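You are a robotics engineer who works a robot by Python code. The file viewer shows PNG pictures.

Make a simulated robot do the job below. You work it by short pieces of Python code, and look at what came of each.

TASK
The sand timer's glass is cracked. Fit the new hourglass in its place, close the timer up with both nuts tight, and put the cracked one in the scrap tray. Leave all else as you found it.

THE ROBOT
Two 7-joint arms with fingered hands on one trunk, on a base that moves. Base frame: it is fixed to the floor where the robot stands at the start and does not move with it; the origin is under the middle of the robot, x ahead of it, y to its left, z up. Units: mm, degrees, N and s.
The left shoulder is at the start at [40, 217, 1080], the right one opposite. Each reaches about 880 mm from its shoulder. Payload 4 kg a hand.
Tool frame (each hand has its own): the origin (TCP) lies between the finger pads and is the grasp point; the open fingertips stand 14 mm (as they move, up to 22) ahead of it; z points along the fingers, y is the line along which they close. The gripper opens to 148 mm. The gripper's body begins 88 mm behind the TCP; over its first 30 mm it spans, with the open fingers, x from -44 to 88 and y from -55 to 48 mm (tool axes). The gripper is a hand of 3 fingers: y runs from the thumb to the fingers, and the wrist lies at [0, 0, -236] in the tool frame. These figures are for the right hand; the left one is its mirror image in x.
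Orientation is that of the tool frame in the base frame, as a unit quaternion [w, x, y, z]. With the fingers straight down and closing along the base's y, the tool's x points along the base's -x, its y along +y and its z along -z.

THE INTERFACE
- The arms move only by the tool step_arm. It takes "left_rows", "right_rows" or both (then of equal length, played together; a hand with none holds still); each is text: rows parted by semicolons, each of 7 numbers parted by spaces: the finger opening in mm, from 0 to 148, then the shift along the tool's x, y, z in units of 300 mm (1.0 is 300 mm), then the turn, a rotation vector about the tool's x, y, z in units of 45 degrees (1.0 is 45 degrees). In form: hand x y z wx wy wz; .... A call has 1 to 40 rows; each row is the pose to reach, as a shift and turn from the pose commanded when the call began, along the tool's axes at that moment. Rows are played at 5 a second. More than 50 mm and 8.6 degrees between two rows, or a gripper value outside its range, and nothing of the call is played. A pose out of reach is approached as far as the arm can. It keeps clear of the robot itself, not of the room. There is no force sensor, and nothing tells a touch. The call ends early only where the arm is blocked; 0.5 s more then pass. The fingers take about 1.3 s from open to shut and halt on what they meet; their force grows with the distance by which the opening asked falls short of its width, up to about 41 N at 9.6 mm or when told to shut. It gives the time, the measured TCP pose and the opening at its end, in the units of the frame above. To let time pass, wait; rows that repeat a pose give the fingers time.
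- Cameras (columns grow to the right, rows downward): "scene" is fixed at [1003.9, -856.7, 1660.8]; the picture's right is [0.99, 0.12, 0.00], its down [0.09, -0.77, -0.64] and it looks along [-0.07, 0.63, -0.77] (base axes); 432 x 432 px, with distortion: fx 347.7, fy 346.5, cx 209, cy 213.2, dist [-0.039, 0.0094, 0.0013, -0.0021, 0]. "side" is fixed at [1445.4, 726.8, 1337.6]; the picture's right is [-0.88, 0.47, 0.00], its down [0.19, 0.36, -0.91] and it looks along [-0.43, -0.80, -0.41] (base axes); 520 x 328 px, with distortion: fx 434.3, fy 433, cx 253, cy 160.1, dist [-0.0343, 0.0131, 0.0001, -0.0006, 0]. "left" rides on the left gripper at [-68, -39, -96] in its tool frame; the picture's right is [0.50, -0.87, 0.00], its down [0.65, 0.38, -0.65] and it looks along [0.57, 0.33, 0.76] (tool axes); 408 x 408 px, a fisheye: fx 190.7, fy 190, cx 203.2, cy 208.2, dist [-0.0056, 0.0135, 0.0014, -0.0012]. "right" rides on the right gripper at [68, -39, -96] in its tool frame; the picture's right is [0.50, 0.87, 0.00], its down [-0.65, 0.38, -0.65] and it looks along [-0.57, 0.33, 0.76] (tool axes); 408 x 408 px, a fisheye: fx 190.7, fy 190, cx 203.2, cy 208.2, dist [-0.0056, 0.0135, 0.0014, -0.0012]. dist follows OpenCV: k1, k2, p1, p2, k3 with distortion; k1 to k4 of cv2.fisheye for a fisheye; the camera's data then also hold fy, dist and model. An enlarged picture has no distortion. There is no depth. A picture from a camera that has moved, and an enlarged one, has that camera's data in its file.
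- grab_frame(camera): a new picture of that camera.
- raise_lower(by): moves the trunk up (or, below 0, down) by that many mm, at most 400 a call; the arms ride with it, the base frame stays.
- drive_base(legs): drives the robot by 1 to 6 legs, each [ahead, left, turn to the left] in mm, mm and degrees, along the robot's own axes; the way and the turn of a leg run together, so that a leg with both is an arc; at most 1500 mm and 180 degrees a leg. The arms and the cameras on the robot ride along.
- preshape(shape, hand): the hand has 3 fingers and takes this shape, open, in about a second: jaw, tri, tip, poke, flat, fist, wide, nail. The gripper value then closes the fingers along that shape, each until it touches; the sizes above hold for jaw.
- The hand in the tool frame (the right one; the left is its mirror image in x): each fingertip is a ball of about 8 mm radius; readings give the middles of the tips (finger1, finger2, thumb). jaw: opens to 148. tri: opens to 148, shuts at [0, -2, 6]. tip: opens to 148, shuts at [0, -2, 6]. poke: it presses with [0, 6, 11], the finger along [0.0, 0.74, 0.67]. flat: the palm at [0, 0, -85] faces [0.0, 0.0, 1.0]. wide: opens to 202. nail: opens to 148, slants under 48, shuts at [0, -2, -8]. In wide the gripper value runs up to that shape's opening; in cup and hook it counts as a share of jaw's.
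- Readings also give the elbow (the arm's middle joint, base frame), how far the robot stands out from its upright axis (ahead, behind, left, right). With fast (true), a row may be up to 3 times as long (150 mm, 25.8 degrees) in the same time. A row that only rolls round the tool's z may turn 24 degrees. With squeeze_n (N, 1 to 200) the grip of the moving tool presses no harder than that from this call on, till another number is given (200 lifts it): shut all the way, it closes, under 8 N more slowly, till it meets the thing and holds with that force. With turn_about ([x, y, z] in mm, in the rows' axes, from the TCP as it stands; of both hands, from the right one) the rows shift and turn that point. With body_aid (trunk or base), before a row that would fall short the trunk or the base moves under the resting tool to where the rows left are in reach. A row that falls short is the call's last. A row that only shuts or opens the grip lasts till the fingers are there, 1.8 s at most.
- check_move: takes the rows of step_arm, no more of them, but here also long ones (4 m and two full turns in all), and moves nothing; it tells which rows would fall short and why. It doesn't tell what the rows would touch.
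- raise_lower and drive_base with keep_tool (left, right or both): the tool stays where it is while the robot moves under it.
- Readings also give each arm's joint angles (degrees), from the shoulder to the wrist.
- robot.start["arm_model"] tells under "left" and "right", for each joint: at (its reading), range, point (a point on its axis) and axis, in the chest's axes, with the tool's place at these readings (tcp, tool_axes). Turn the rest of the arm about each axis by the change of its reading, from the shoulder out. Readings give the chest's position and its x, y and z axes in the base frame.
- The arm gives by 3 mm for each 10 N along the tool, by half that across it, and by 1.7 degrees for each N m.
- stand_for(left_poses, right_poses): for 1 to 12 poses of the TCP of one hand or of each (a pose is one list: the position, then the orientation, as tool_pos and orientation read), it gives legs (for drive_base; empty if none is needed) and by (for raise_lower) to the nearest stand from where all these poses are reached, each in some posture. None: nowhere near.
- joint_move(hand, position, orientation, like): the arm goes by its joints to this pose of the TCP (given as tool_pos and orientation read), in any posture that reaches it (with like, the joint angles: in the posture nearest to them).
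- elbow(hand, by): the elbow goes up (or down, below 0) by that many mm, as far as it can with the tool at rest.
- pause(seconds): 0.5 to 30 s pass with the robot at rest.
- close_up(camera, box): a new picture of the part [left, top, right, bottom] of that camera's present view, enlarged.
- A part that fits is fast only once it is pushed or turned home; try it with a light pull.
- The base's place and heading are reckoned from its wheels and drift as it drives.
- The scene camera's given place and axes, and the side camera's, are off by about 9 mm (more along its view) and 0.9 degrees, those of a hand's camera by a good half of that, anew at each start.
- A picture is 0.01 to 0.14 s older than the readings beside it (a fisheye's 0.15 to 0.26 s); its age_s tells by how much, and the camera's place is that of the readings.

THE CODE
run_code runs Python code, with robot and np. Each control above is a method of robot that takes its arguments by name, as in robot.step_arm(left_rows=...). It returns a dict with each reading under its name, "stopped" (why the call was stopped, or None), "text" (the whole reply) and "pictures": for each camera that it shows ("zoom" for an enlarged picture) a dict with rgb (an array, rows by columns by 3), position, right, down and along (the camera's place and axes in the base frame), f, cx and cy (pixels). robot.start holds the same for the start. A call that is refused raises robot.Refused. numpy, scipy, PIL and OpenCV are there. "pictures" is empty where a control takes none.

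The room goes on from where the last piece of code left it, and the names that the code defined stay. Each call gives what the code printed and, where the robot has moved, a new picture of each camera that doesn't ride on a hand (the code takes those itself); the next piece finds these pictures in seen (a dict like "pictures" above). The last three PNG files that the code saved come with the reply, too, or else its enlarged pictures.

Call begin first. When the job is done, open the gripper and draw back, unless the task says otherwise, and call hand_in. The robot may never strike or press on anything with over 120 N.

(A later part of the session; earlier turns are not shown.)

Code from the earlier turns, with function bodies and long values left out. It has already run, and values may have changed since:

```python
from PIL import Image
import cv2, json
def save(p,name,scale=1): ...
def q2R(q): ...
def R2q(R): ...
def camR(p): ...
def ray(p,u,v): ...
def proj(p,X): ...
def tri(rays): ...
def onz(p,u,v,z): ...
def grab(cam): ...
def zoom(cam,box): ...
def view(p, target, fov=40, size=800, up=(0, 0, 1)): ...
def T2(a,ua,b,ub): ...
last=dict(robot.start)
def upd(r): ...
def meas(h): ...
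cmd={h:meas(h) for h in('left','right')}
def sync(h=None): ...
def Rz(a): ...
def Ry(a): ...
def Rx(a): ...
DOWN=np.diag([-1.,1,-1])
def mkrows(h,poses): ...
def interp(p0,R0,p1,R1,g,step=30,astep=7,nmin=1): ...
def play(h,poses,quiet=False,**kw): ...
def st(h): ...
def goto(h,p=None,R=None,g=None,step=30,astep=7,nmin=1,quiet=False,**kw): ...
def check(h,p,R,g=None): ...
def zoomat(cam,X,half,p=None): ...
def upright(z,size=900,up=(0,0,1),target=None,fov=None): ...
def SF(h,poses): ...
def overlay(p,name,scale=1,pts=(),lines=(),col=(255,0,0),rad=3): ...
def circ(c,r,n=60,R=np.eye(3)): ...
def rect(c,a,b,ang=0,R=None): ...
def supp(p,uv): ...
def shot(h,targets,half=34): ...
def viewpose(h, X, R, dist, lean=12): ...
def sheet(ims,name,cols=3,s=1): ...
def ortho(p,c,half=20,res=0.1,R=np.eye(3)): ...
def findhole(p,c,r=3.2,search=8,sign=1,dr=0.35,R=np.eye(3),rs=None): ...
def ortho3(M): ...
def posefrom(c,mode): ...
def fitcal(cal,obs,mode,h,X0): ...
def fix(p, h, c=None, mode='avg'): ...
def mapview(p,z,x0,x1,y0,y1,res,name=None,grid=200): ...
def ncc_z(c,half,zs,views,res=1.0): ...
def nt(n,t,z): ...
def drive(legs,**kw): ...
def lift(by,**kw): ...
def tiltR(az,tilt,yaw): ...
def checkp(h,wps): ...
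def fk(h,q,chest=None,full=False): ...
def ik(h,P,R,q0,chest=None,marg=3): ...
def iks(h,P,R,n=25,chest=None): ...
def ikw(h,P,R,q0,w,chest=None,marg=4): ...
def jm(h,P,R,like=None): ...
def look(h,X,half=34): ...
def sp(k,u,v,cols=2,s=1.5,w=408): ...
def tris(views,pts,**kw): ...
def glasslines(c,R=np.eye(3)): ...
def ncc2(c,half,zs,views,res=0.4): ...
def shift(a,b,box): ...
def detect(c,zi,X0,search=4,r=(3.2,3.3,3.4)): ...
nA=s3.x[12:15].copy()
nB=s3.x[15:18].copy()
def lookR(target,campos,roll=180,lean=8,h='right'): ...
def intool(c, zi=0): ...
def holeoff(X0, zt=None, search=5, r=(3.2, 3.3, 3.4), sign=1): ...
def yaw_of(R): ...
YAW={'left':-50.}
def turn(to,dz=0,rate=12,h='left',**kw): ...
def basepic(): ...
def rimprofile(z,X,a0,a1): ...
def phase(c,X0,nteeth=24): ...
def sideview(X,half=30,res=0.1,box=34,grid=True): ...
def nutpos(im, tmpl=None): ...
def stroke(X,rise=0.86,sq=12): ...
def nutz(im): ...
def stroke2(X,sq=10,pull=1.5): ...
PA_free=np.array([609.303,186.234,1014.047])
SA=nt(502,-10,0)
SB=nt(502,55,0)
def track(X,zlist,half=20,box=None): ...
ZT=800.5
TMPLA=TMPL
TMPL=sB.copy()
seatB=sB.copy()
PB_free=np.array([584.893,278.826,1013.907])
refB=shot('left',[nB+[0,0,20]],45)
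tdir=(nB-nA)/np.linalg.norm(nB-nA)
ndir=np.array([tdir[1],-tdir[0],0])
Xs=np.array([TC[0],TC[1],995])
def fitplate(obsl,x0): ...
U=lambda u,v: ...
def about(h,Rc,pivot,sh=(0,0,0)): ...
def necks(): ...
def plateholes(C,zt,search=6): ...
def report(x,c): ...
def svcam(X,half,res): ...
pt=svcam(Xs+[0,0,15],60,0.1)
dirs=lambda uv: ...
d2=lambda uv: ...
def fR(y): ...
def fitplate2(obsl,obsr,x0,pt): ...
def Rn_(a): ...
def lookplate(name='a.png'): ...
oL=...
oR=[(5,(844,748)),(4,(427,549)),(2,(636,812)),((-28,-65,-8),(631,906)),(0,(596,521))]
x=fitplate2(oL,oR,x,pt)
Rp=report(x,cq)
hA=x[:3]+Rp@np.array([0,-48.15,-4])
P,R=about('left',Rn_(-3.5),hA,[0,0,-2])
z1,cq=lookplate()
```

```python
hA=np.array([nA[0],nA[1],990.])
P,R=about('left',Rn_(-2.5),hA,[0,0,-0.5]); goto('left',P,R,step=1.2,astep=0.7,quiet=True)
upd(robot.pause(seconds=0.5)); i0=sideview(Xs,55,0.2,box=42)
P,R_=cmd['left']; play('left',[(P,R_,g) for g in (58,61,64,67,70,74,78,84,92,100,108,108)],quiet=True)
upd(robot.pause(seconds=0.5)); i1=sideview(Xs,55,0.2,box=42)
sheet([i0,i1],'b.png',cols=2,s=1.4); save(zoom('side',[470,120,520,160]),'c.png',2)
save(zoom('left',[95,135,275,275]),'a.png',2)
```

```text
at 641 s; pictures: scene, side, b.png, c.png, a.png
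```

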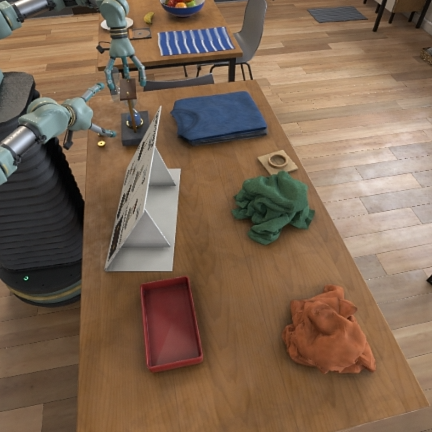

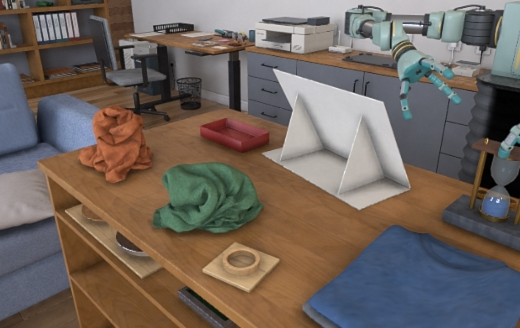

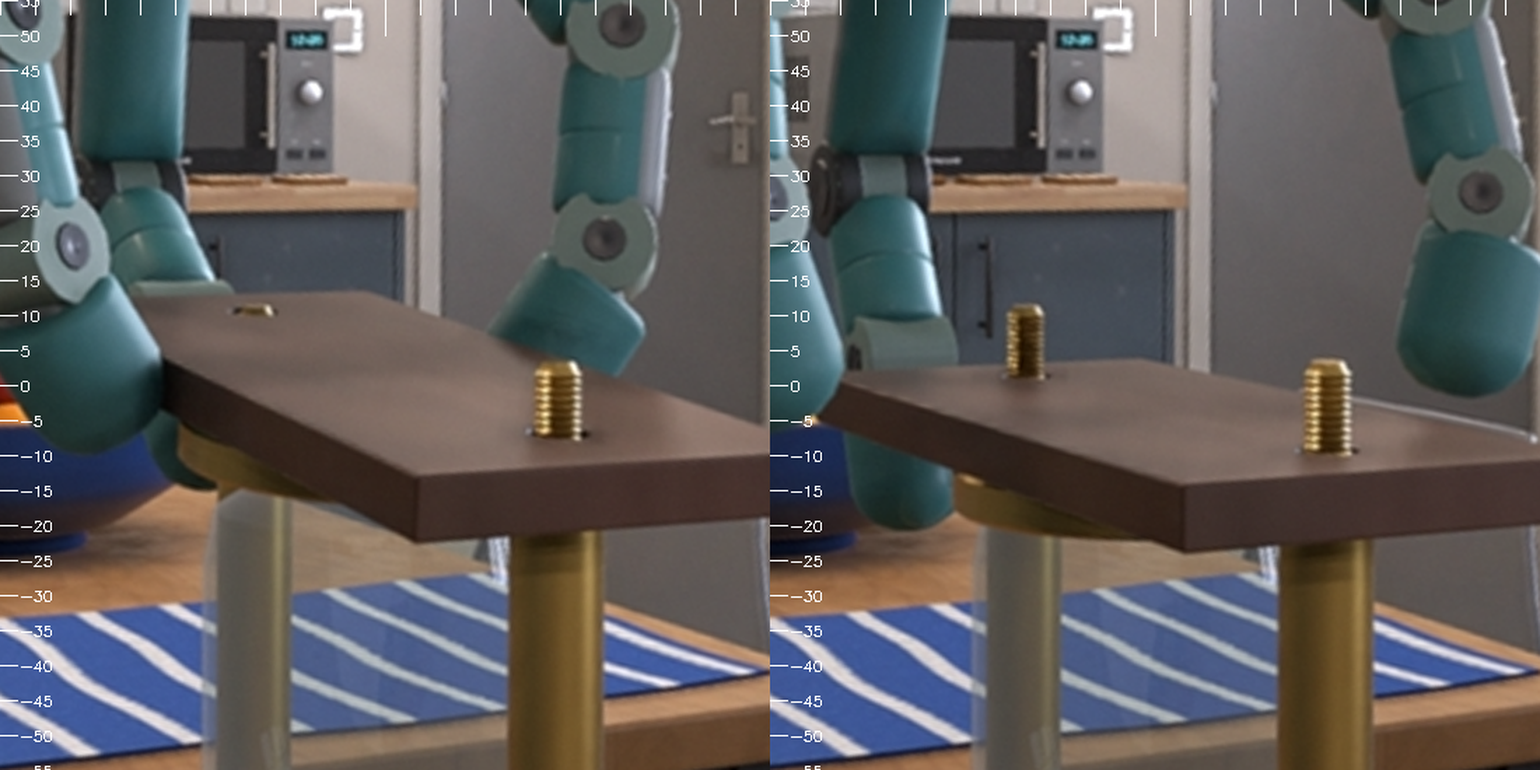

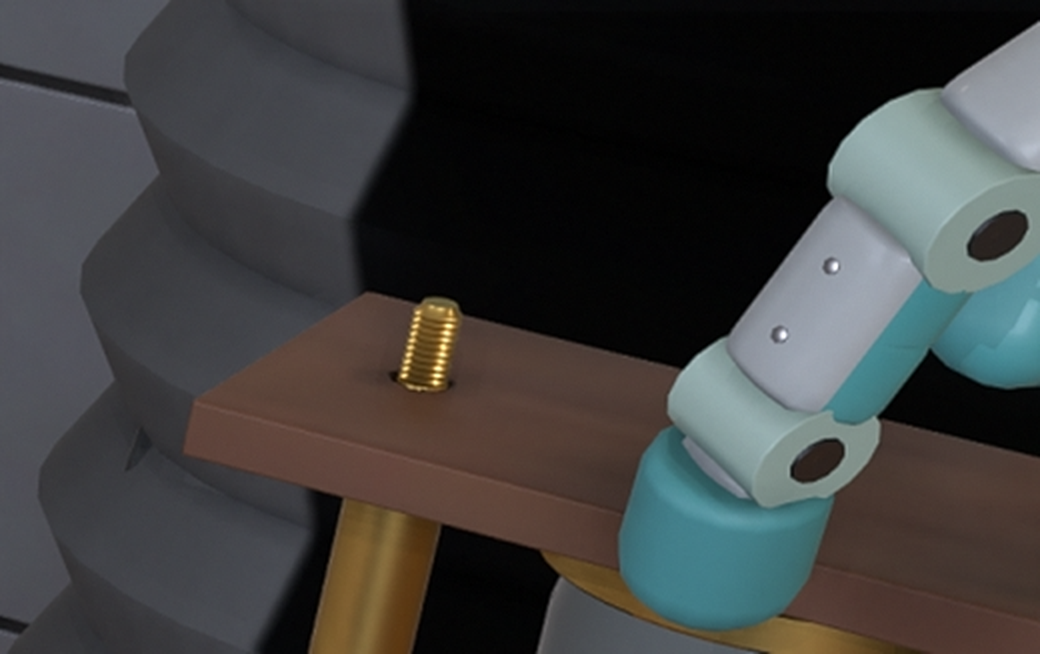

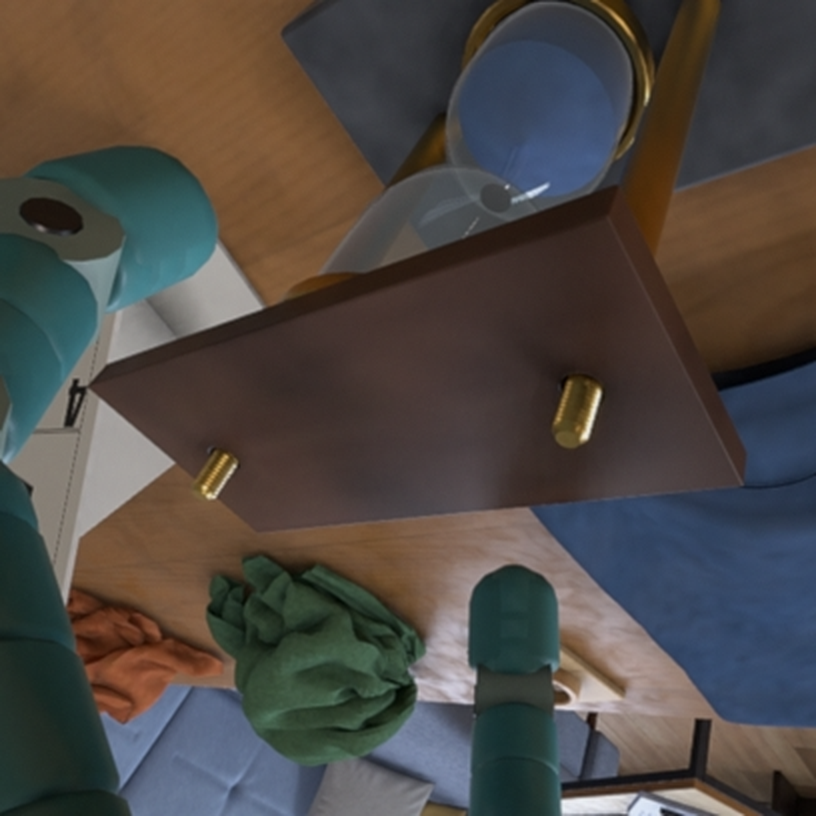

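```python
P,R=cmd['left']; goto('left',P+3*tdir+[0,0,65],step=8,quiet=True)
goto('left',[PB_free[0],PB_free[1],1062],Rz(160)@DOWN,g=46); YAW['left']=160.
upd(robot.pause(seconds=0.5)); seatedA=sideview(nA,25); seatedB=sideview(nB,25)
goto('left',[SB[0],SB[1],1062],step=25,quiet=True)
goto('left',[SB[0],SB[1],836],step=20)
def picknut(S_):
    X0=S_+[0,1,ZT+14]
    off,sc,im,c=holeoff(X0,search=6); print(off,sc)
    P=cmd['left'][0]+[off[0],off[1],0]; P[2]=816.3
    goto('left',P,step=4,quiet=True)
    off,sc,im,c=holeoff(X0,search=6); print(off,sc,last['left_tool_pos'])
    goto('left',g=0,squeeze_n=10,quiet=True); upd(robot.pause(seconds=0.5)); print(last['left_fingertips'],last['left_grip_width'])
    goto('left',P+[0,0,20],step=4,quiet=True)
    off,sc,im,c2=holeoff(X0+[0,0,20],search=6); print(off,sc)
    return c,c2
c,c2=picknut(SB)
sheet([c['z'][0],c2['z'][0],seatedA,seatedB],'a.png',cols=4,s=0.85)
```

```text
left t 645.1 pos [ 584.8  281.3 1061.7] err [-0.093  2.474 -0.3  ] aerr [-0.093  0.133 -0.282] grip 44.4 J [113.8, 26.1, -104.7, 89.3, -101.6, 104.6, 82.5]
left t 650.2 pos [466.3 194.4 835.9] err [-0.759  2.345 -0.1  ] aerr [0.    0.    0.077] grip 46.4 J [89.9, 22.9, -110.5, 118.7, -125.4, 85.6, 128.4]
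[-0.844 -0.228  0.   ] 0.4490346273934301
[-0.368  0.307  0.   ] 0.5124156644985837 [465.8, 192.7, 817.3]
[[-17.0, 9.6, 5.5], [16.0, 9.4, 5.4], [0.1, -17.7, 6.3]] 22.3
[-0.77  -1.713  0.   ] 0.480551346430813
at 657 s; pictures: scene, side, a.png
```

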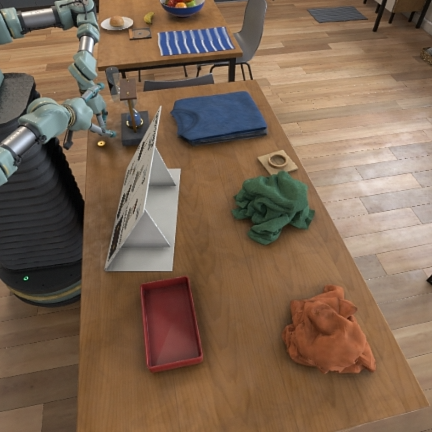

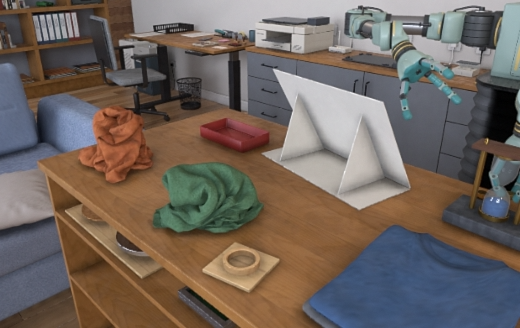

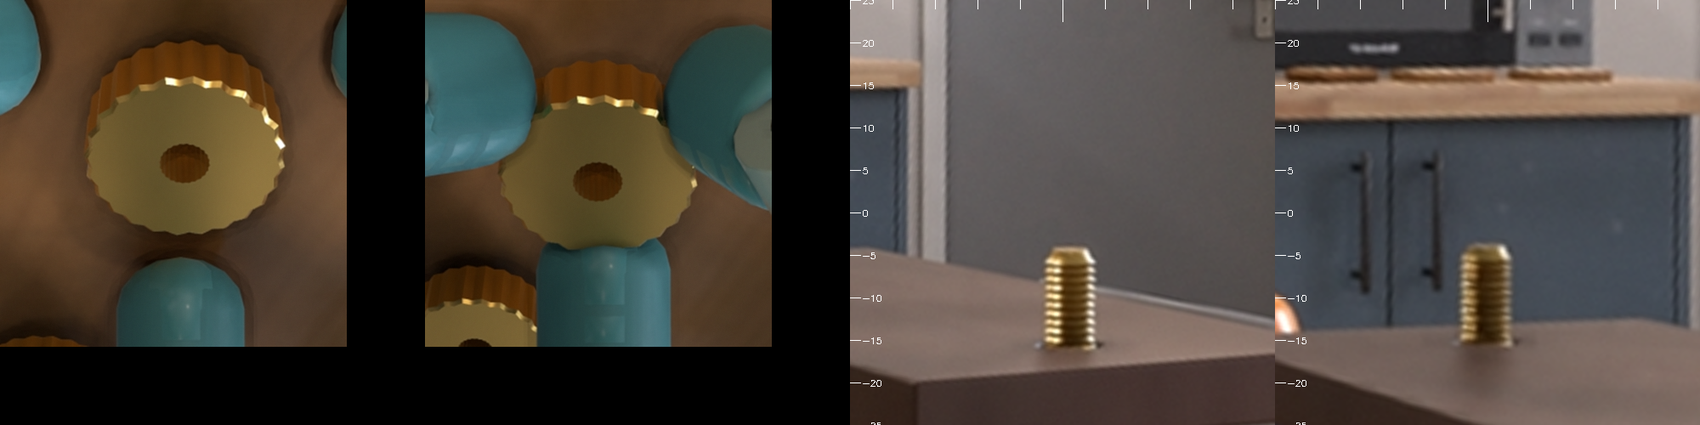

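```python
goto('left',[SB[0],SB[1],1050],step=20,quiet=True)
goto('left',[PB_free[0],PB_free[1],1050],step=20,quiet=True)
goto('left',PB_free+[0,0,30],step=3)
def nutvsstud(S_,ztop,c=None):
    c=c or shot('left',[S_+[0,0,20]],45); z=fix(c['z'][0],'left',c)
    Xn,rr,sc,im=findhole(z,[S_[0],S_[1],ztop],search=5,rs=[3.3,3.4])
    a=S_-z['position']; a[2]=0; a/=np.linalg.norm(a); lat=np.cross(a,[0,0,1])
    im2=ortho(z,[Xn[0],Xn[1],1004.3],12,0.05,R=np.stack([lat,a,[0,0,1]],1))[0].copy(); cv2.line(im2,(240,0),(240,480),(0,255,0),1); cv2.line(im2,(0,240),(480,240),(0,255,0),1)
    print('nut hole',Xn,'lat',lat,'along',a); return im2,Xn,lat,a,c
i1,Xn,lat,al,c=nutvsstud(nB,1042.5); i2=nutvsstud(nB,1042.0,refB)[0]
sheet([i1,i2,sideview(nB+[0,0,10],24)],'a.png',cols=3,s=1.2)
```

```text
left t 662.6 pos [ 585.9  281.2 1043.4] err [ 1.007  2.374 -0.507] aerr [ 0.     0.    -0.036] grip 22.0 J [112.6, 26.2, -105.5, 90.6, -101.8, 102.2, 84.7]
nut hole [ 585.074  280.875 1042.5  ] lat [-0.773 -0.634  0.   ] along [ 0.634 -0.773  0.   ]
nut hole [ 583.974  282.675 1042.   ] lat [-0.771 -0.637  0.   ] along [ 0.637 -0.771  0.   ]
at 663 s; pictures: scene, side, a.png
```

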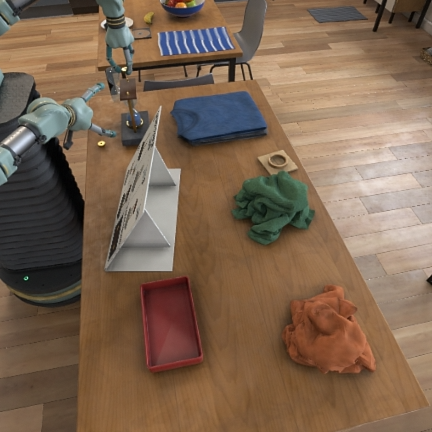

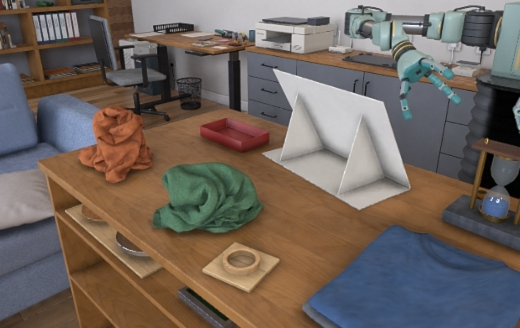

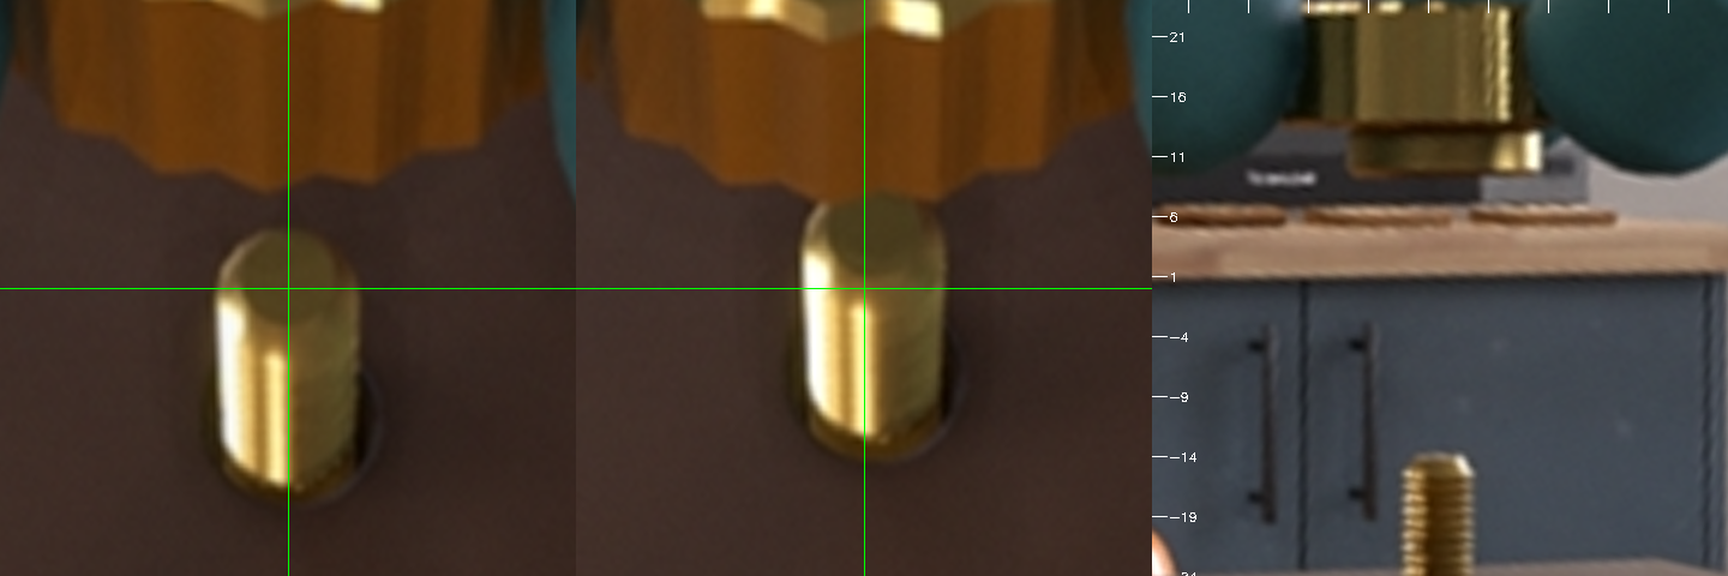

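```python
Pb=PB_free+np.array([-0.3,0.3,0]); ims=[]
for dz in (10,5,1,-1.5):
    goto('left',Pb+[0,0,dz],step=2,quiet=True); upd(robot.pause(seconds=0.5)); im=sideview(nB,25); ims.append(im); print(dz,last['left_tool_pos'],nutz(im))
    if dz==10:
        pass
sheet(ims,'a.png',cols=4,s=0.85)
```

```text
10 [584.0, 282.6, 1025.1] (15.7, 0.97)
5 [584.7, 282.0, 1018.5] (10.0, 0.98)
1 [583.7, 282.8, 1015.6] (6.3, 0.98)
-1.5 [585.3, 282.2, 1012.9] (3.8, 0.99)
at 670 s; pictures: scene, side, a.png
```

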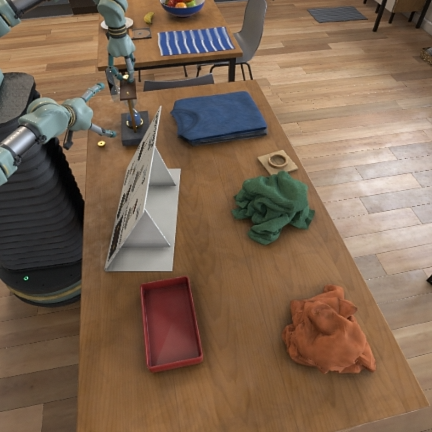

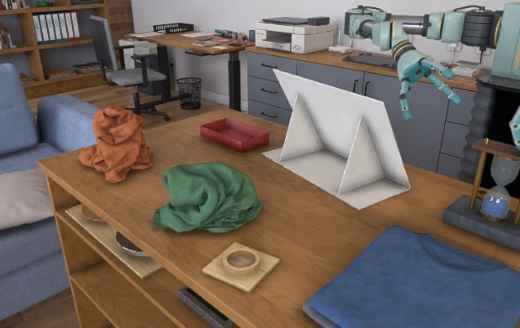

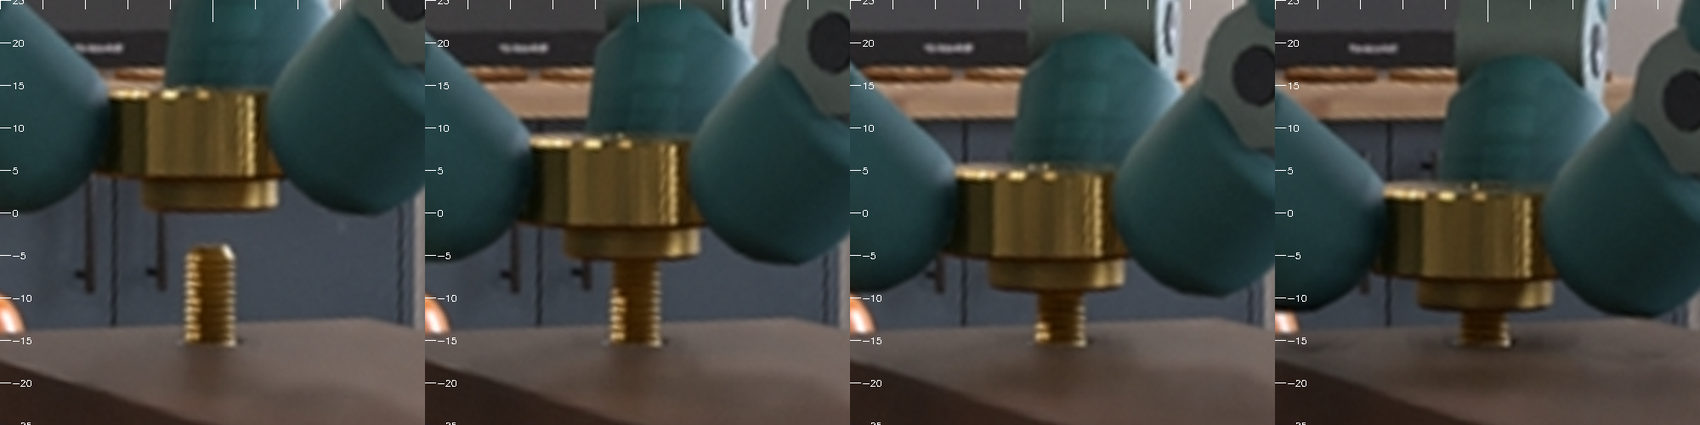

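```python
goto('left',cmd['left'][0]+[0,0,-0.5],quiet=True)
turn(-80,dz=-0.7,rate=10); upd(robot.pause(seconds=0.5)); i0=sideview(nB,25)
P=cmd['left'][0].copy(); goto('left',P+[0,0,2.2],quiet=True); upd(robot.pause(seconds=0.5)); i1=sideview(nB,25)
goto('left',P,quiet=True); print(nutz(i0),nutz(i1),last['left_grip_width'])
sheet([i0,i1],'a.png',cols=2,s=1.2)
```

```text
left t 676.1 pos [ 583.7  281.2 1013.1] err [-0.893  2.074  1.893] aerr [-0.19   0.309 -0.183] grip 22.0 J [114.4, 24.9, -114.3, 92.1, -94.8, 91.3, -151.8]
(3.0, 0.98) (3.1, 0.98) 21.9
at 678 s; pictures: scene, side, a.png
```

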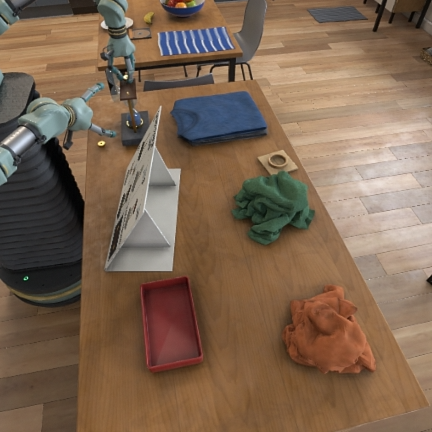

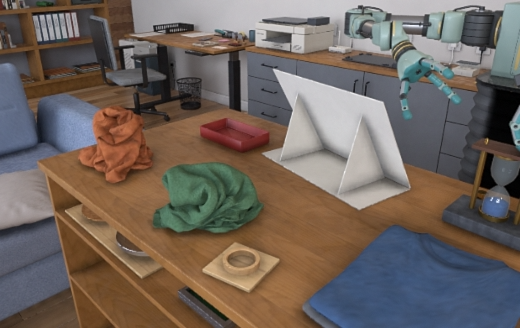

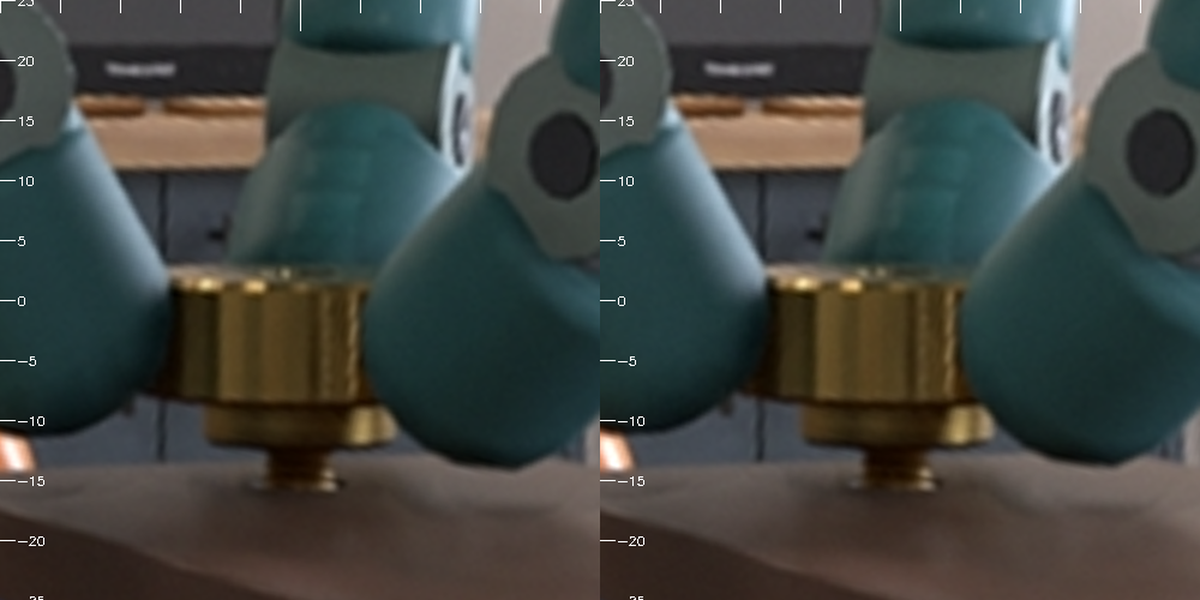

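```python
def downstroke(X,Pxy,h0,sq=10,a0=230,a1=-80):
    goto('left',g=42,quiet=True)
    goto('left',[Pxy[0],Pxy[1],1009.5+h0],quiet=True)
    turn(a0,rate=23,quiet=True)
    goto('left',g=0,squeeze_n=sq,quiet=True)
    turn(a1,dz=-min(h0,(a0-a1)/360),rate=15,quiet=True); upd(robot.pause(seconds=0.5))
    im=sideview(X,25); h=nutz(im); print('nut height',h,'w',last['left_grip_width'],'pos',last['left_tool_pos'],'t',last['t']); return h[0],im
h=3.0; ims=[]
for i in range(3):
    h,im=downstroke(nB,Pb,h); ims.append(im)
sheet(ims+[seatB],'a.png',cols=4,s=0.85)
```

```text
nut height (2.2, 0.99) w 21.9 pos [582.8, 280.6, 1011.3] t 690.2
nut height (1.3, 0.99) w 23.1 pos [584.4, 281.9, 1011.8] t 702.6
nut height (0.4, 0.99) w 21.3 pos [585.1, 280.4, 1010.5] t 714.8
at 715 s; pictures: scene, side, a.png
```

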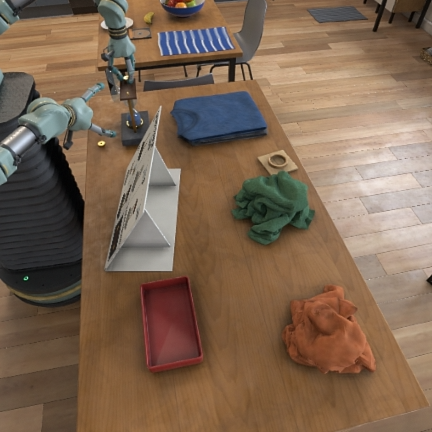

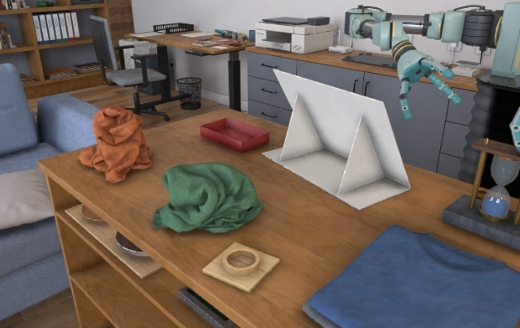

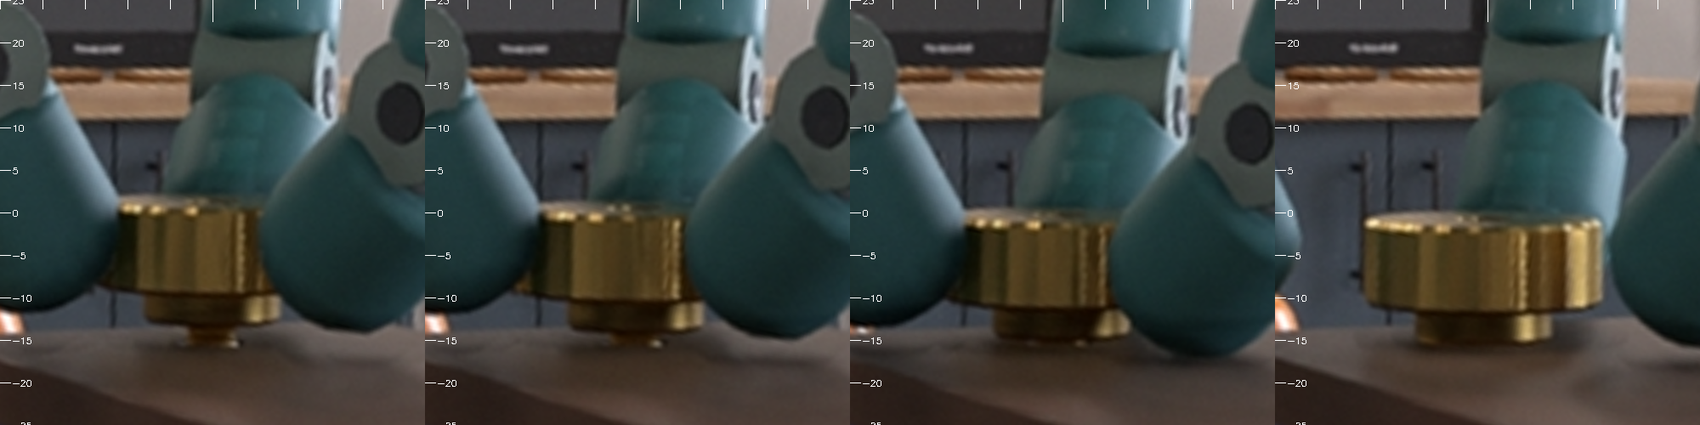

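```python
goto('left',g=46,quiet=True)
goto('left',[Pb[0],Pb[1],1055],step=10,quiet=True); turn(160,rate=22,quiet=True)
goto('left',[SA[0],SA[1],1055],step=25,quiet=True)
goto('left',[SA[0],SA[1],836],step=20,quiet=True)
c,c2=picknut(SA)
goto('left',[SA[0],SA[1],1050],step=20,quiet=True)
goto('left',[PA_free[0],PA_free[1],1050],step=20,quiet=True)
goto('left',PA_free+[0,0,30],step=3)
i1,Xn,lat,al,c=nutvsstud(nA,1042.5)
sheet([c2['z'][0],i1,sideview(nA+[0,0,10],25)],'a.png',cols=3,s=1.1)
```

```text
[-0.921 -0.023  0.   ] 0.5213096899003914
[-0.742  0.216  0.   ] 0.5299417252457859 [484.1, 132.5, 815.1]
[[-16.7, 10.7, 5.2], [14.9, 9.2, 5.9], [0.1, -17.8, 5.5]] 21.2
[-0.44  -1.116  0.   ] 0.47149632792460844
left t 737.3 pos [ 609.1  189.  1044.2] err [-0.203  2.766  0.153] aerr [ 0.133  0.093 -0.169] grip 21.2 J [114.2, 12.1, -108.3, 82.3, -94.5, 97.7, 90.3]
nut hole [ 608.644  187.956 1042.5  ] lat [-0.77  -0.638  0.   ] along [ 0.638 -0.77   0.   ]
at 738 s; pictures: scene, side, a.png
```

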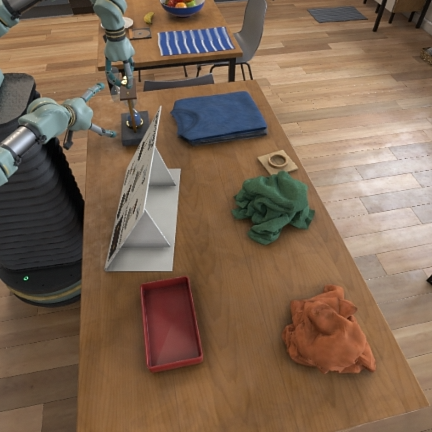

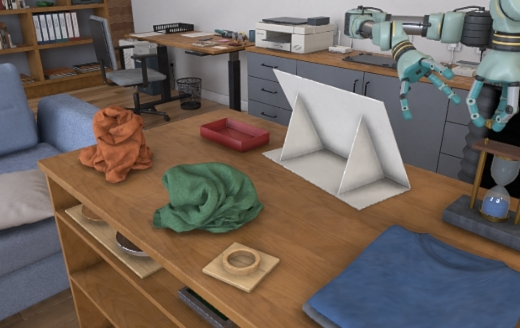

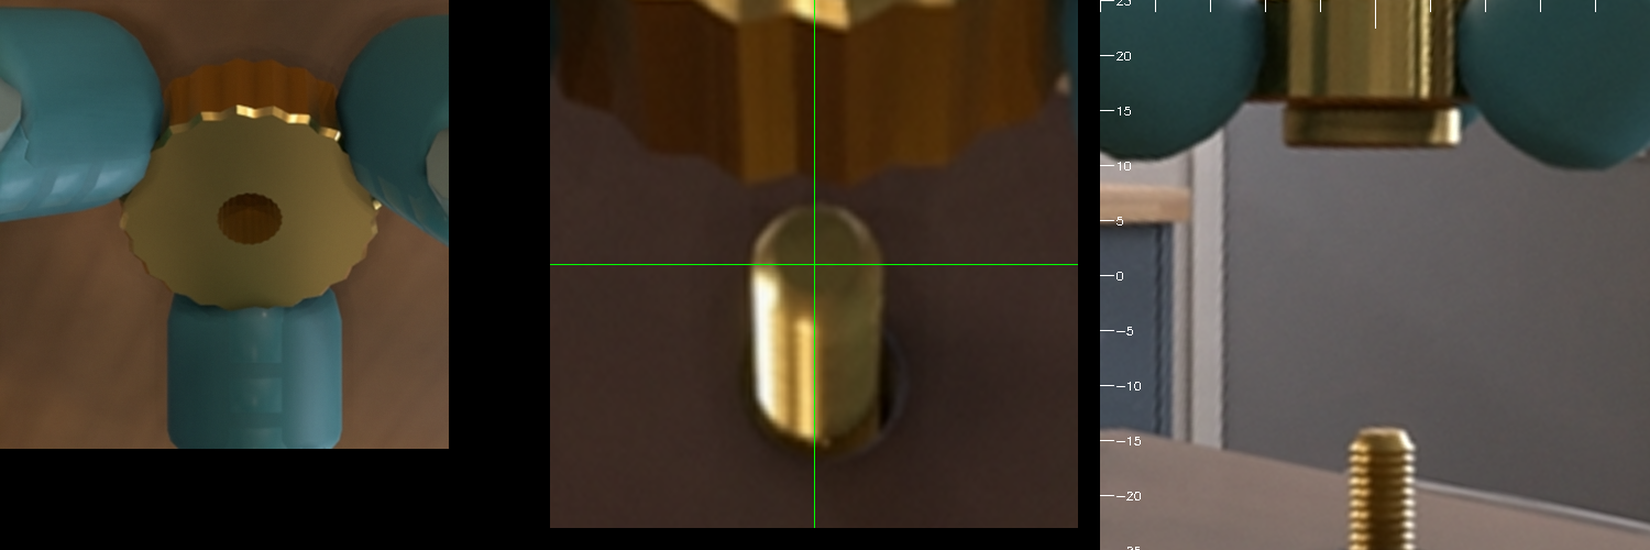

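```python
TMPLB=TMPL; TMPL=TMPLA
Pa=PA_free+np.array([0.6,-0.8,0]); ims=[]
goto('left',Pa+[0,0,7.5],step=3,quiet=True); upd(robot.pause(seconds=0.5)); ims.append(sideview(nA,25)); print(nutz(ims[-1]))
sheet(ims,'a.png',cols=1,s=1.6); save(zoom('side',[470,120,510,150]),'b.png',1.5)
```

```text
(13.6, 0.96)
at 740 s; pictures: scene, side, a.png, b.png
```

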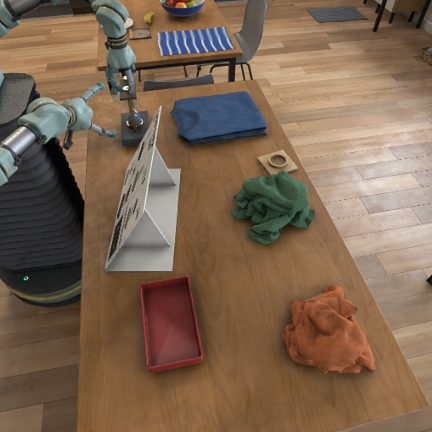

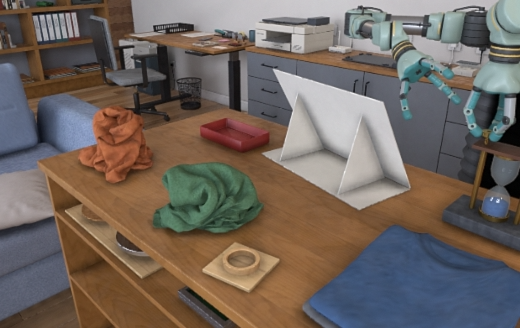

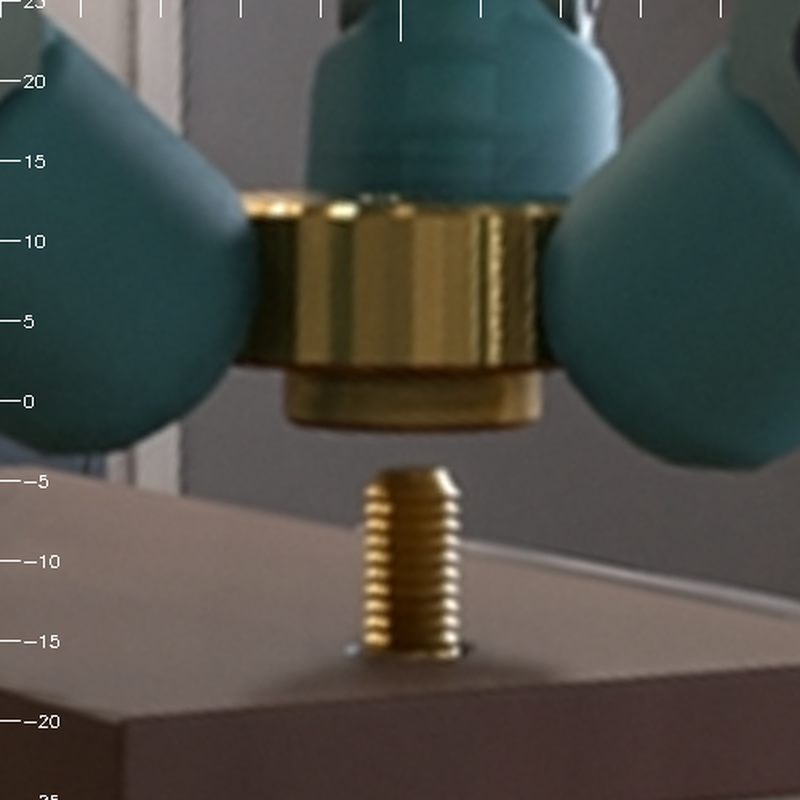

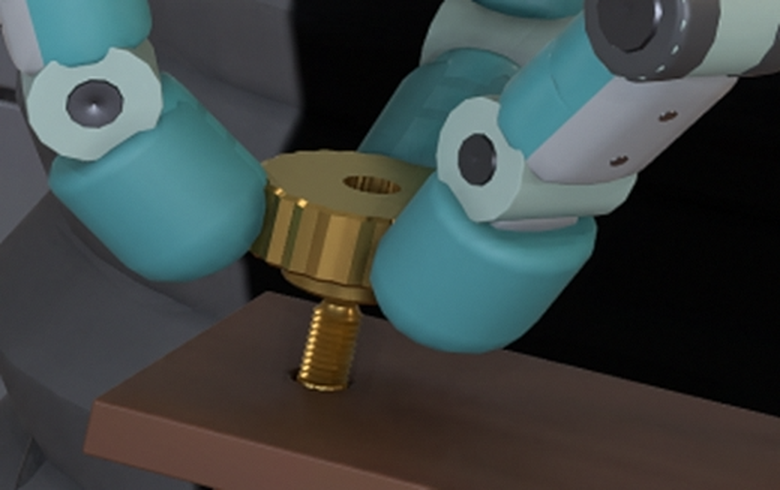

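```python
ims=[]
for dz in (2,-1.5,-3.7):
    goto('left',Pa+[0,0,dz],step=2,quiet=True); upd(robot.pause(seconds=0.5)); im=sideview(nA,25); ims.append(im); hz=nutz(im); print(dz,last['left_tool_pos'],hz)
    if dz==2 and hz[0]>9.8: print('stuck on the tip?'); break
else:
    turn(-80,dz=-0.7,rate=10); upd(robot.pause(seconds=0.5)); i0=sideview(nA,25)
    P=cmd['left'][0].copy(); goto('left',P+[0,0,2.8],quiet=True); upd(robot.pause(seconds=0.5)); i1=sideview(nA,25)
    goto('left',P+[0,0,0.7],quiet=True); print(nutz(i0),nutz(i1),last['left_grip_width']); ims+=[i0,i1]
sheet(ims,'a.png',cols=5,s=0.7)
```

```text
2 [609.2, 187.3, 1016.1] (8.0, 0.97)
-1.5 [609.9, 188.4, 1011.9] (4.2, 0.98)
-3.7 [610.4, 187.2, 1011.5] (2.9, 0.99)
left t 749.6 pos [ 609.   187.3 1011.5] err [-0.903  1.866  1.853] aerr [ 0.088 -0.074  0.227] grip 21.7 J [113.0, 11.6, -112.4, 84.2, -92.3, 90.8, -145.8]
(2.3, 0.99) (2.5, 0.99) 22.2
at 751 s; pictures: scene, side, a.png
```

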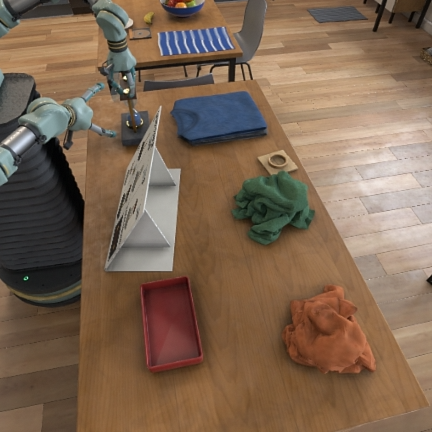

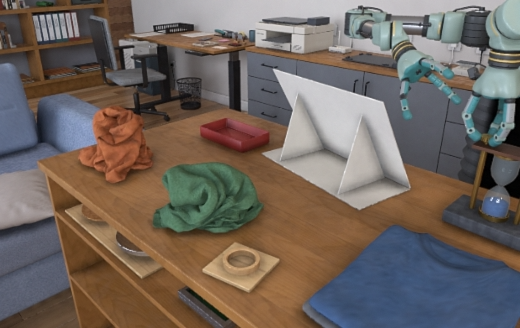

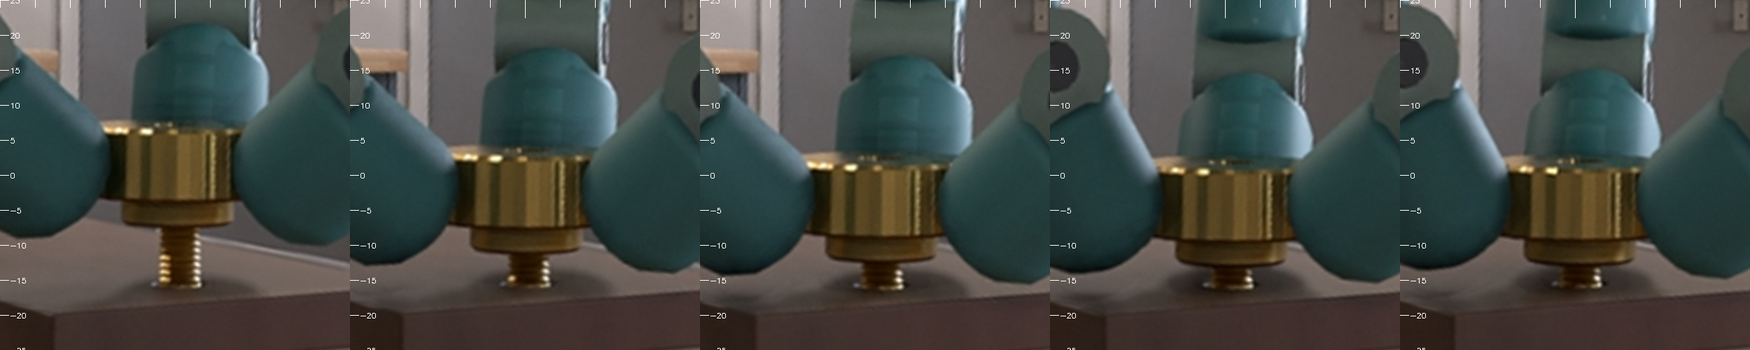

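```python
h=3.0; ims=[]; Pa2=PA_free+[0.2,-0.3,0]
for i in range(3):
    h,im=downstroke(nA,Pa2,h); h+=0.7; ims.append(im)
sheet(ims+[TMPLA],'a.png',cols=4,s=0.85)
```

```text
nut height (1.5, 0.99) w 21.5 pos [610.2, 188.8, 1012.0] t 763.7
nut height (0.6, 0.99) w 21.2 pos [608.2, 188.5, 1011.4] t 775.6
nut height (-0.2, 0.99) w 21.3 pos [608.7, 188.9, 1009.8] t 787.4
at 787 s; pictures: scene, side, a.png
```

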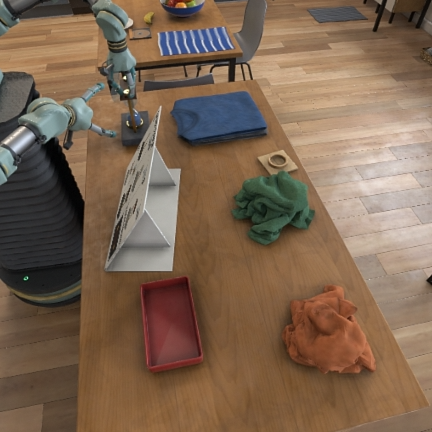

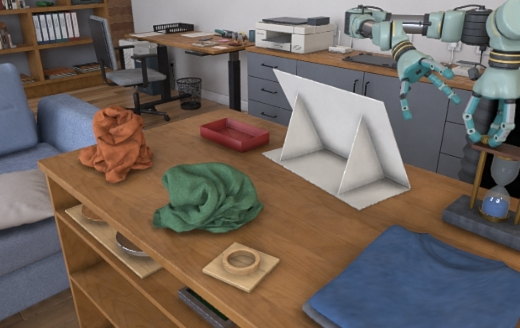

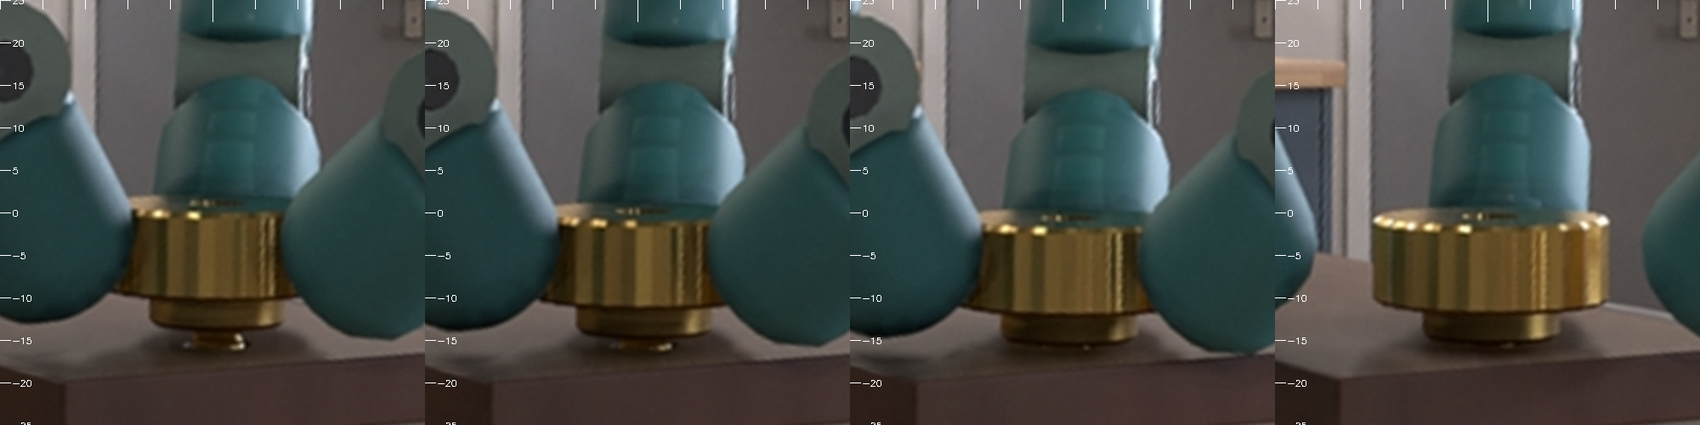

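```python
goto('left',g=42,quiet=True); goto('left',[Pa2[0],Pa2[1],1010.2],quiet=True); turn(230,rate=23,quiet=True)
goto('left',g=0,squeeze_n=15,quiet=True)
BB=[438,190,478,230]; upd(robot.pause(seconds=0.5)); bref=zoom('side',BB); save(bref,'b.png')
def basemove(): 
    s_=shift(bref,zoom('side',BB),[70,60,330,260]); return None if s_ is None else (s_[:2]*0.3).round(1)
def rel(X):
    c=shot('left',[X]); ph=phase(c,X); return ph[0],(ph[0]-ph[2])%15,ph[1]
def tighten(X,steps,dz=0):
    p0=rel(X); 
    for y in steps:
        a=y-YAW['left']; turn(y,dz=max(-0.3,a/360) if dz else 0,rate=8 if abs(a)>10 else 3,quiet=True); p=rel(X); bm=basemove()
        slip=((p[1]-p0[1])+7.5)%15-7.5
        print(round(y,1),'phase %.1f'%p[0],'slip %.1f'%slip,'q %.2f'%p[2],'base mm',bm,'w',last['left_grip_width'],'yaw read %.1f'%(yaw_of(meas('left')[1])%360)); p0=p
        if bm is not None and np.linalg.norm(bm)>1.5: print('timer moves'); return
tighten(nA,[190,150,130]+list(np.arange(123,20,-7.)),dz=1)
```

```text
190 phase 8.4 slip 1.0 q 0.17 base mm [ 0. -0.] w 21.8 yaw read 189.8
150 phase 12.5 slip -0.7 q 0.15 base mm [ 0. -0.] w 21.8 yaw read 149.5
130 phase 7.2 slip -0.5 q 0.18 base mm [ 0. -0.] w 21.7 yaw read 129.7
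123.0 phase 0.9 slip 0.8 q 0.15 base mm [-0.1 -0. ] w 21.7 yaw read 122.6
116.0 phase 9.0 slip 0.1 q 0.15 base mm [-0.1 -0.1] w 21.7 yaw read 115.7
109.0 phase 1.6 slip -0.4 q 0.12 base mm [-0.1 -0. ] w 21.7 yaw read 108.8
102.0 phase 9.6 slip 0.1 q 0.22 base mm [-0.1 -0. ] w 21.7 yaw read 101.6
95.0 phase 2.9 slip 0.1 q 0.22 base mm [-0.1 -0. ] w 21.7 yaw read 94.8
88.0 phase 10.7 slip -0.2 q 0.22 base mm [-0.2 -0. ] w 21.8 yaw read 87.7
81.0 phase 4.3 slip 0.7 q 0.18 base mm [-0.1 -0.1] w 21.8 yaw read 80.8
74.0 phase 11.6 slip -0.8 q 0.22 base mm [-0.2 -0. ] w 21.8 yaw read 73.7
67.0 phase 3.8 slip -0.7 q 0.21 base mm [-0.1 -0.1] w 21.8 yaw read 66.7
60.0 phase 12.7 slip 0.8 q 0.17 base mm [-0.1 -0. ] w 21.8 yaw read 59.8
53.0 phase 5.7 slip 0.1 q 0.16 base mm [-0.1 -0. ] w 21.8 yaw read 52.7
46.0 phase 13.7 slip 0.0 q 0.19 base mm [-0.1 -0.1] w 21.8 yaw read 45.8
39.0 phase 6.9 slip 0.3 q 0.19 base mm [-0.1 -0. ] w 21.8 yaw read 38.5
32.0 phase 0.1 slip -0.2 q 0.18 base mm [-0.1 -0. ] w 21.8 yaw read 31.9
25.0 phase 8.0 slip 0.1 q 0.20 base mm [-0.2 -0. ] w 21.8 yaw read 24.8
at 825 s; pictures: scene, side, b.png
```

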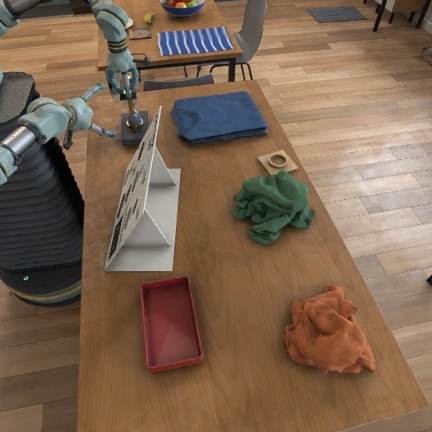

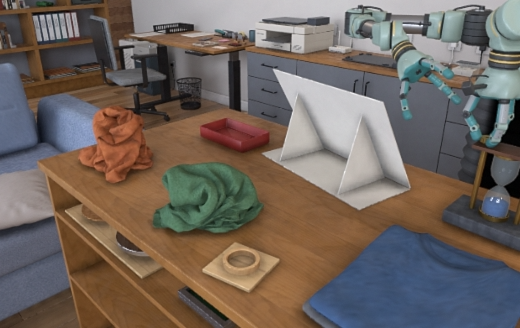

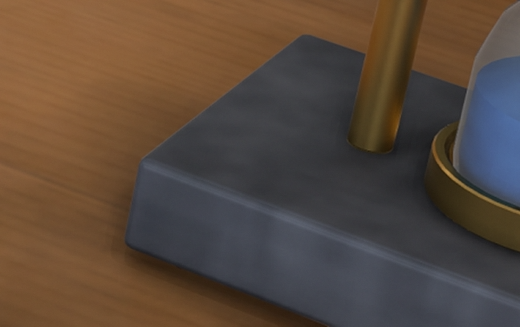

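```python
def tighten2(X,stop,step=7.,nstuck=3):
    p0=rel(X); n=0
    while YAW['left']-step>=stop:
        y=YAW['left']-step; turn(y,rate=3.5,quiet=True); p=rel(X); bm=basemove()
        moved=((p0[0]-p[0])+4)%15-4
        print(round(y,1),'phase %.1f'%p[0],'nut turned %.1f'%moved,'q %.2f'%p[2],'base mm',bm,'w',last['left_grip_width'],'yaw read %.1f'%(yaw_of(meas('left')[1]))); p0=p
        if bm is not None and np.linalg.norm(bm)>1.5: print('timer moves'); return
        n=n+1 if moved<2.5 else 0
        if n>=nstuck: print('nut stands'); return
tighten2(nA,-95)
Image.fromarray(sideview(nA,25)).save('a.png')
```

```text
18.0 phase 0.9 nut turned 6.9 q 0.18 base mm [-0.1 -0. ] w 21.8 yaw read 17.9
11.0 phase 9.1 nut turned 6.8 q 0.19 base mm [-0.2 -0. ] w 21.8 yaw read 11.0
4.0 phase 1.7 nut turned 7.4 q 0.19 base mm [-0.2 -0. ] w 21.8 yaw read 4.0
-3.0 phase 9.7 nut turned 7.0 q 0.20 base mm [-0.2 -0. ] w 21.8 yaw read -3.1
-10.0 phase 2.2 nut turned 7.5 q 0.21 base mm [-0.2 -0. ] w 21.8 yaw read -10.2
-17.0 phase 10.7 nut turned 6.5 q 0.20 base mm [-0.2 -0. ] w 21.8 yaw read -16.7
-24.0 phase 5.1 nut turned 5.7 q 0.21 base mm [-0.2 -0. ] w 22.4 yaw read -23.7
-31.0 phase 13.9 nut turned 6.2 q 0.21 base mm [-0.1 -0. ] w 22.7 yaw read -31.0
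-38.0 phase 6.7 nut turned 7.2 q 0.19 base mm [-0.2 -0. ] w 22.4 yaw read -37.8
-45.0 phase 14.4 nut turned 7.3 q 0.17 base mm [-0.2 -0. ] w 22.4 yaw read -44.9
-52.0 phase 8.3 nut turned 6.2 q 0.16 base mm [-0.2 -0. ] w 22.3 yaw read -52.0
-59.0 phase 1.0 nut turned 7.2 q 0.18 base mm [-0.2 -0.1] w 21.9 yaw read -58.9
-66.0 phase 9.5 nut turned 6.5 q 0.19 base mm [-0.2 -0.1] w 21.9 yaw read -65.8
-73.0 phase 4.2 nut turned 5.3 q 0.19 base mm [-0.2 -0. ] w 21.8 yaw read -72.8
-80.0 phase 12.7 nut turned 6.5 q 0.17 base mm [-0.1 -0. ] w 21.7 yaw read -79.8
-87.0 phase 6.3 nut turned 6.4 q 0.17 base mm [-0.2 -0. ] w 21.6 yaw read -86.7
-94.0 phase 0.3 nut turned 5.9 q 0.19 base mm [-0.1 -0. ] w 21.6 yaw read -93.4
at 850 s; pictures: scene, side, a.png
```

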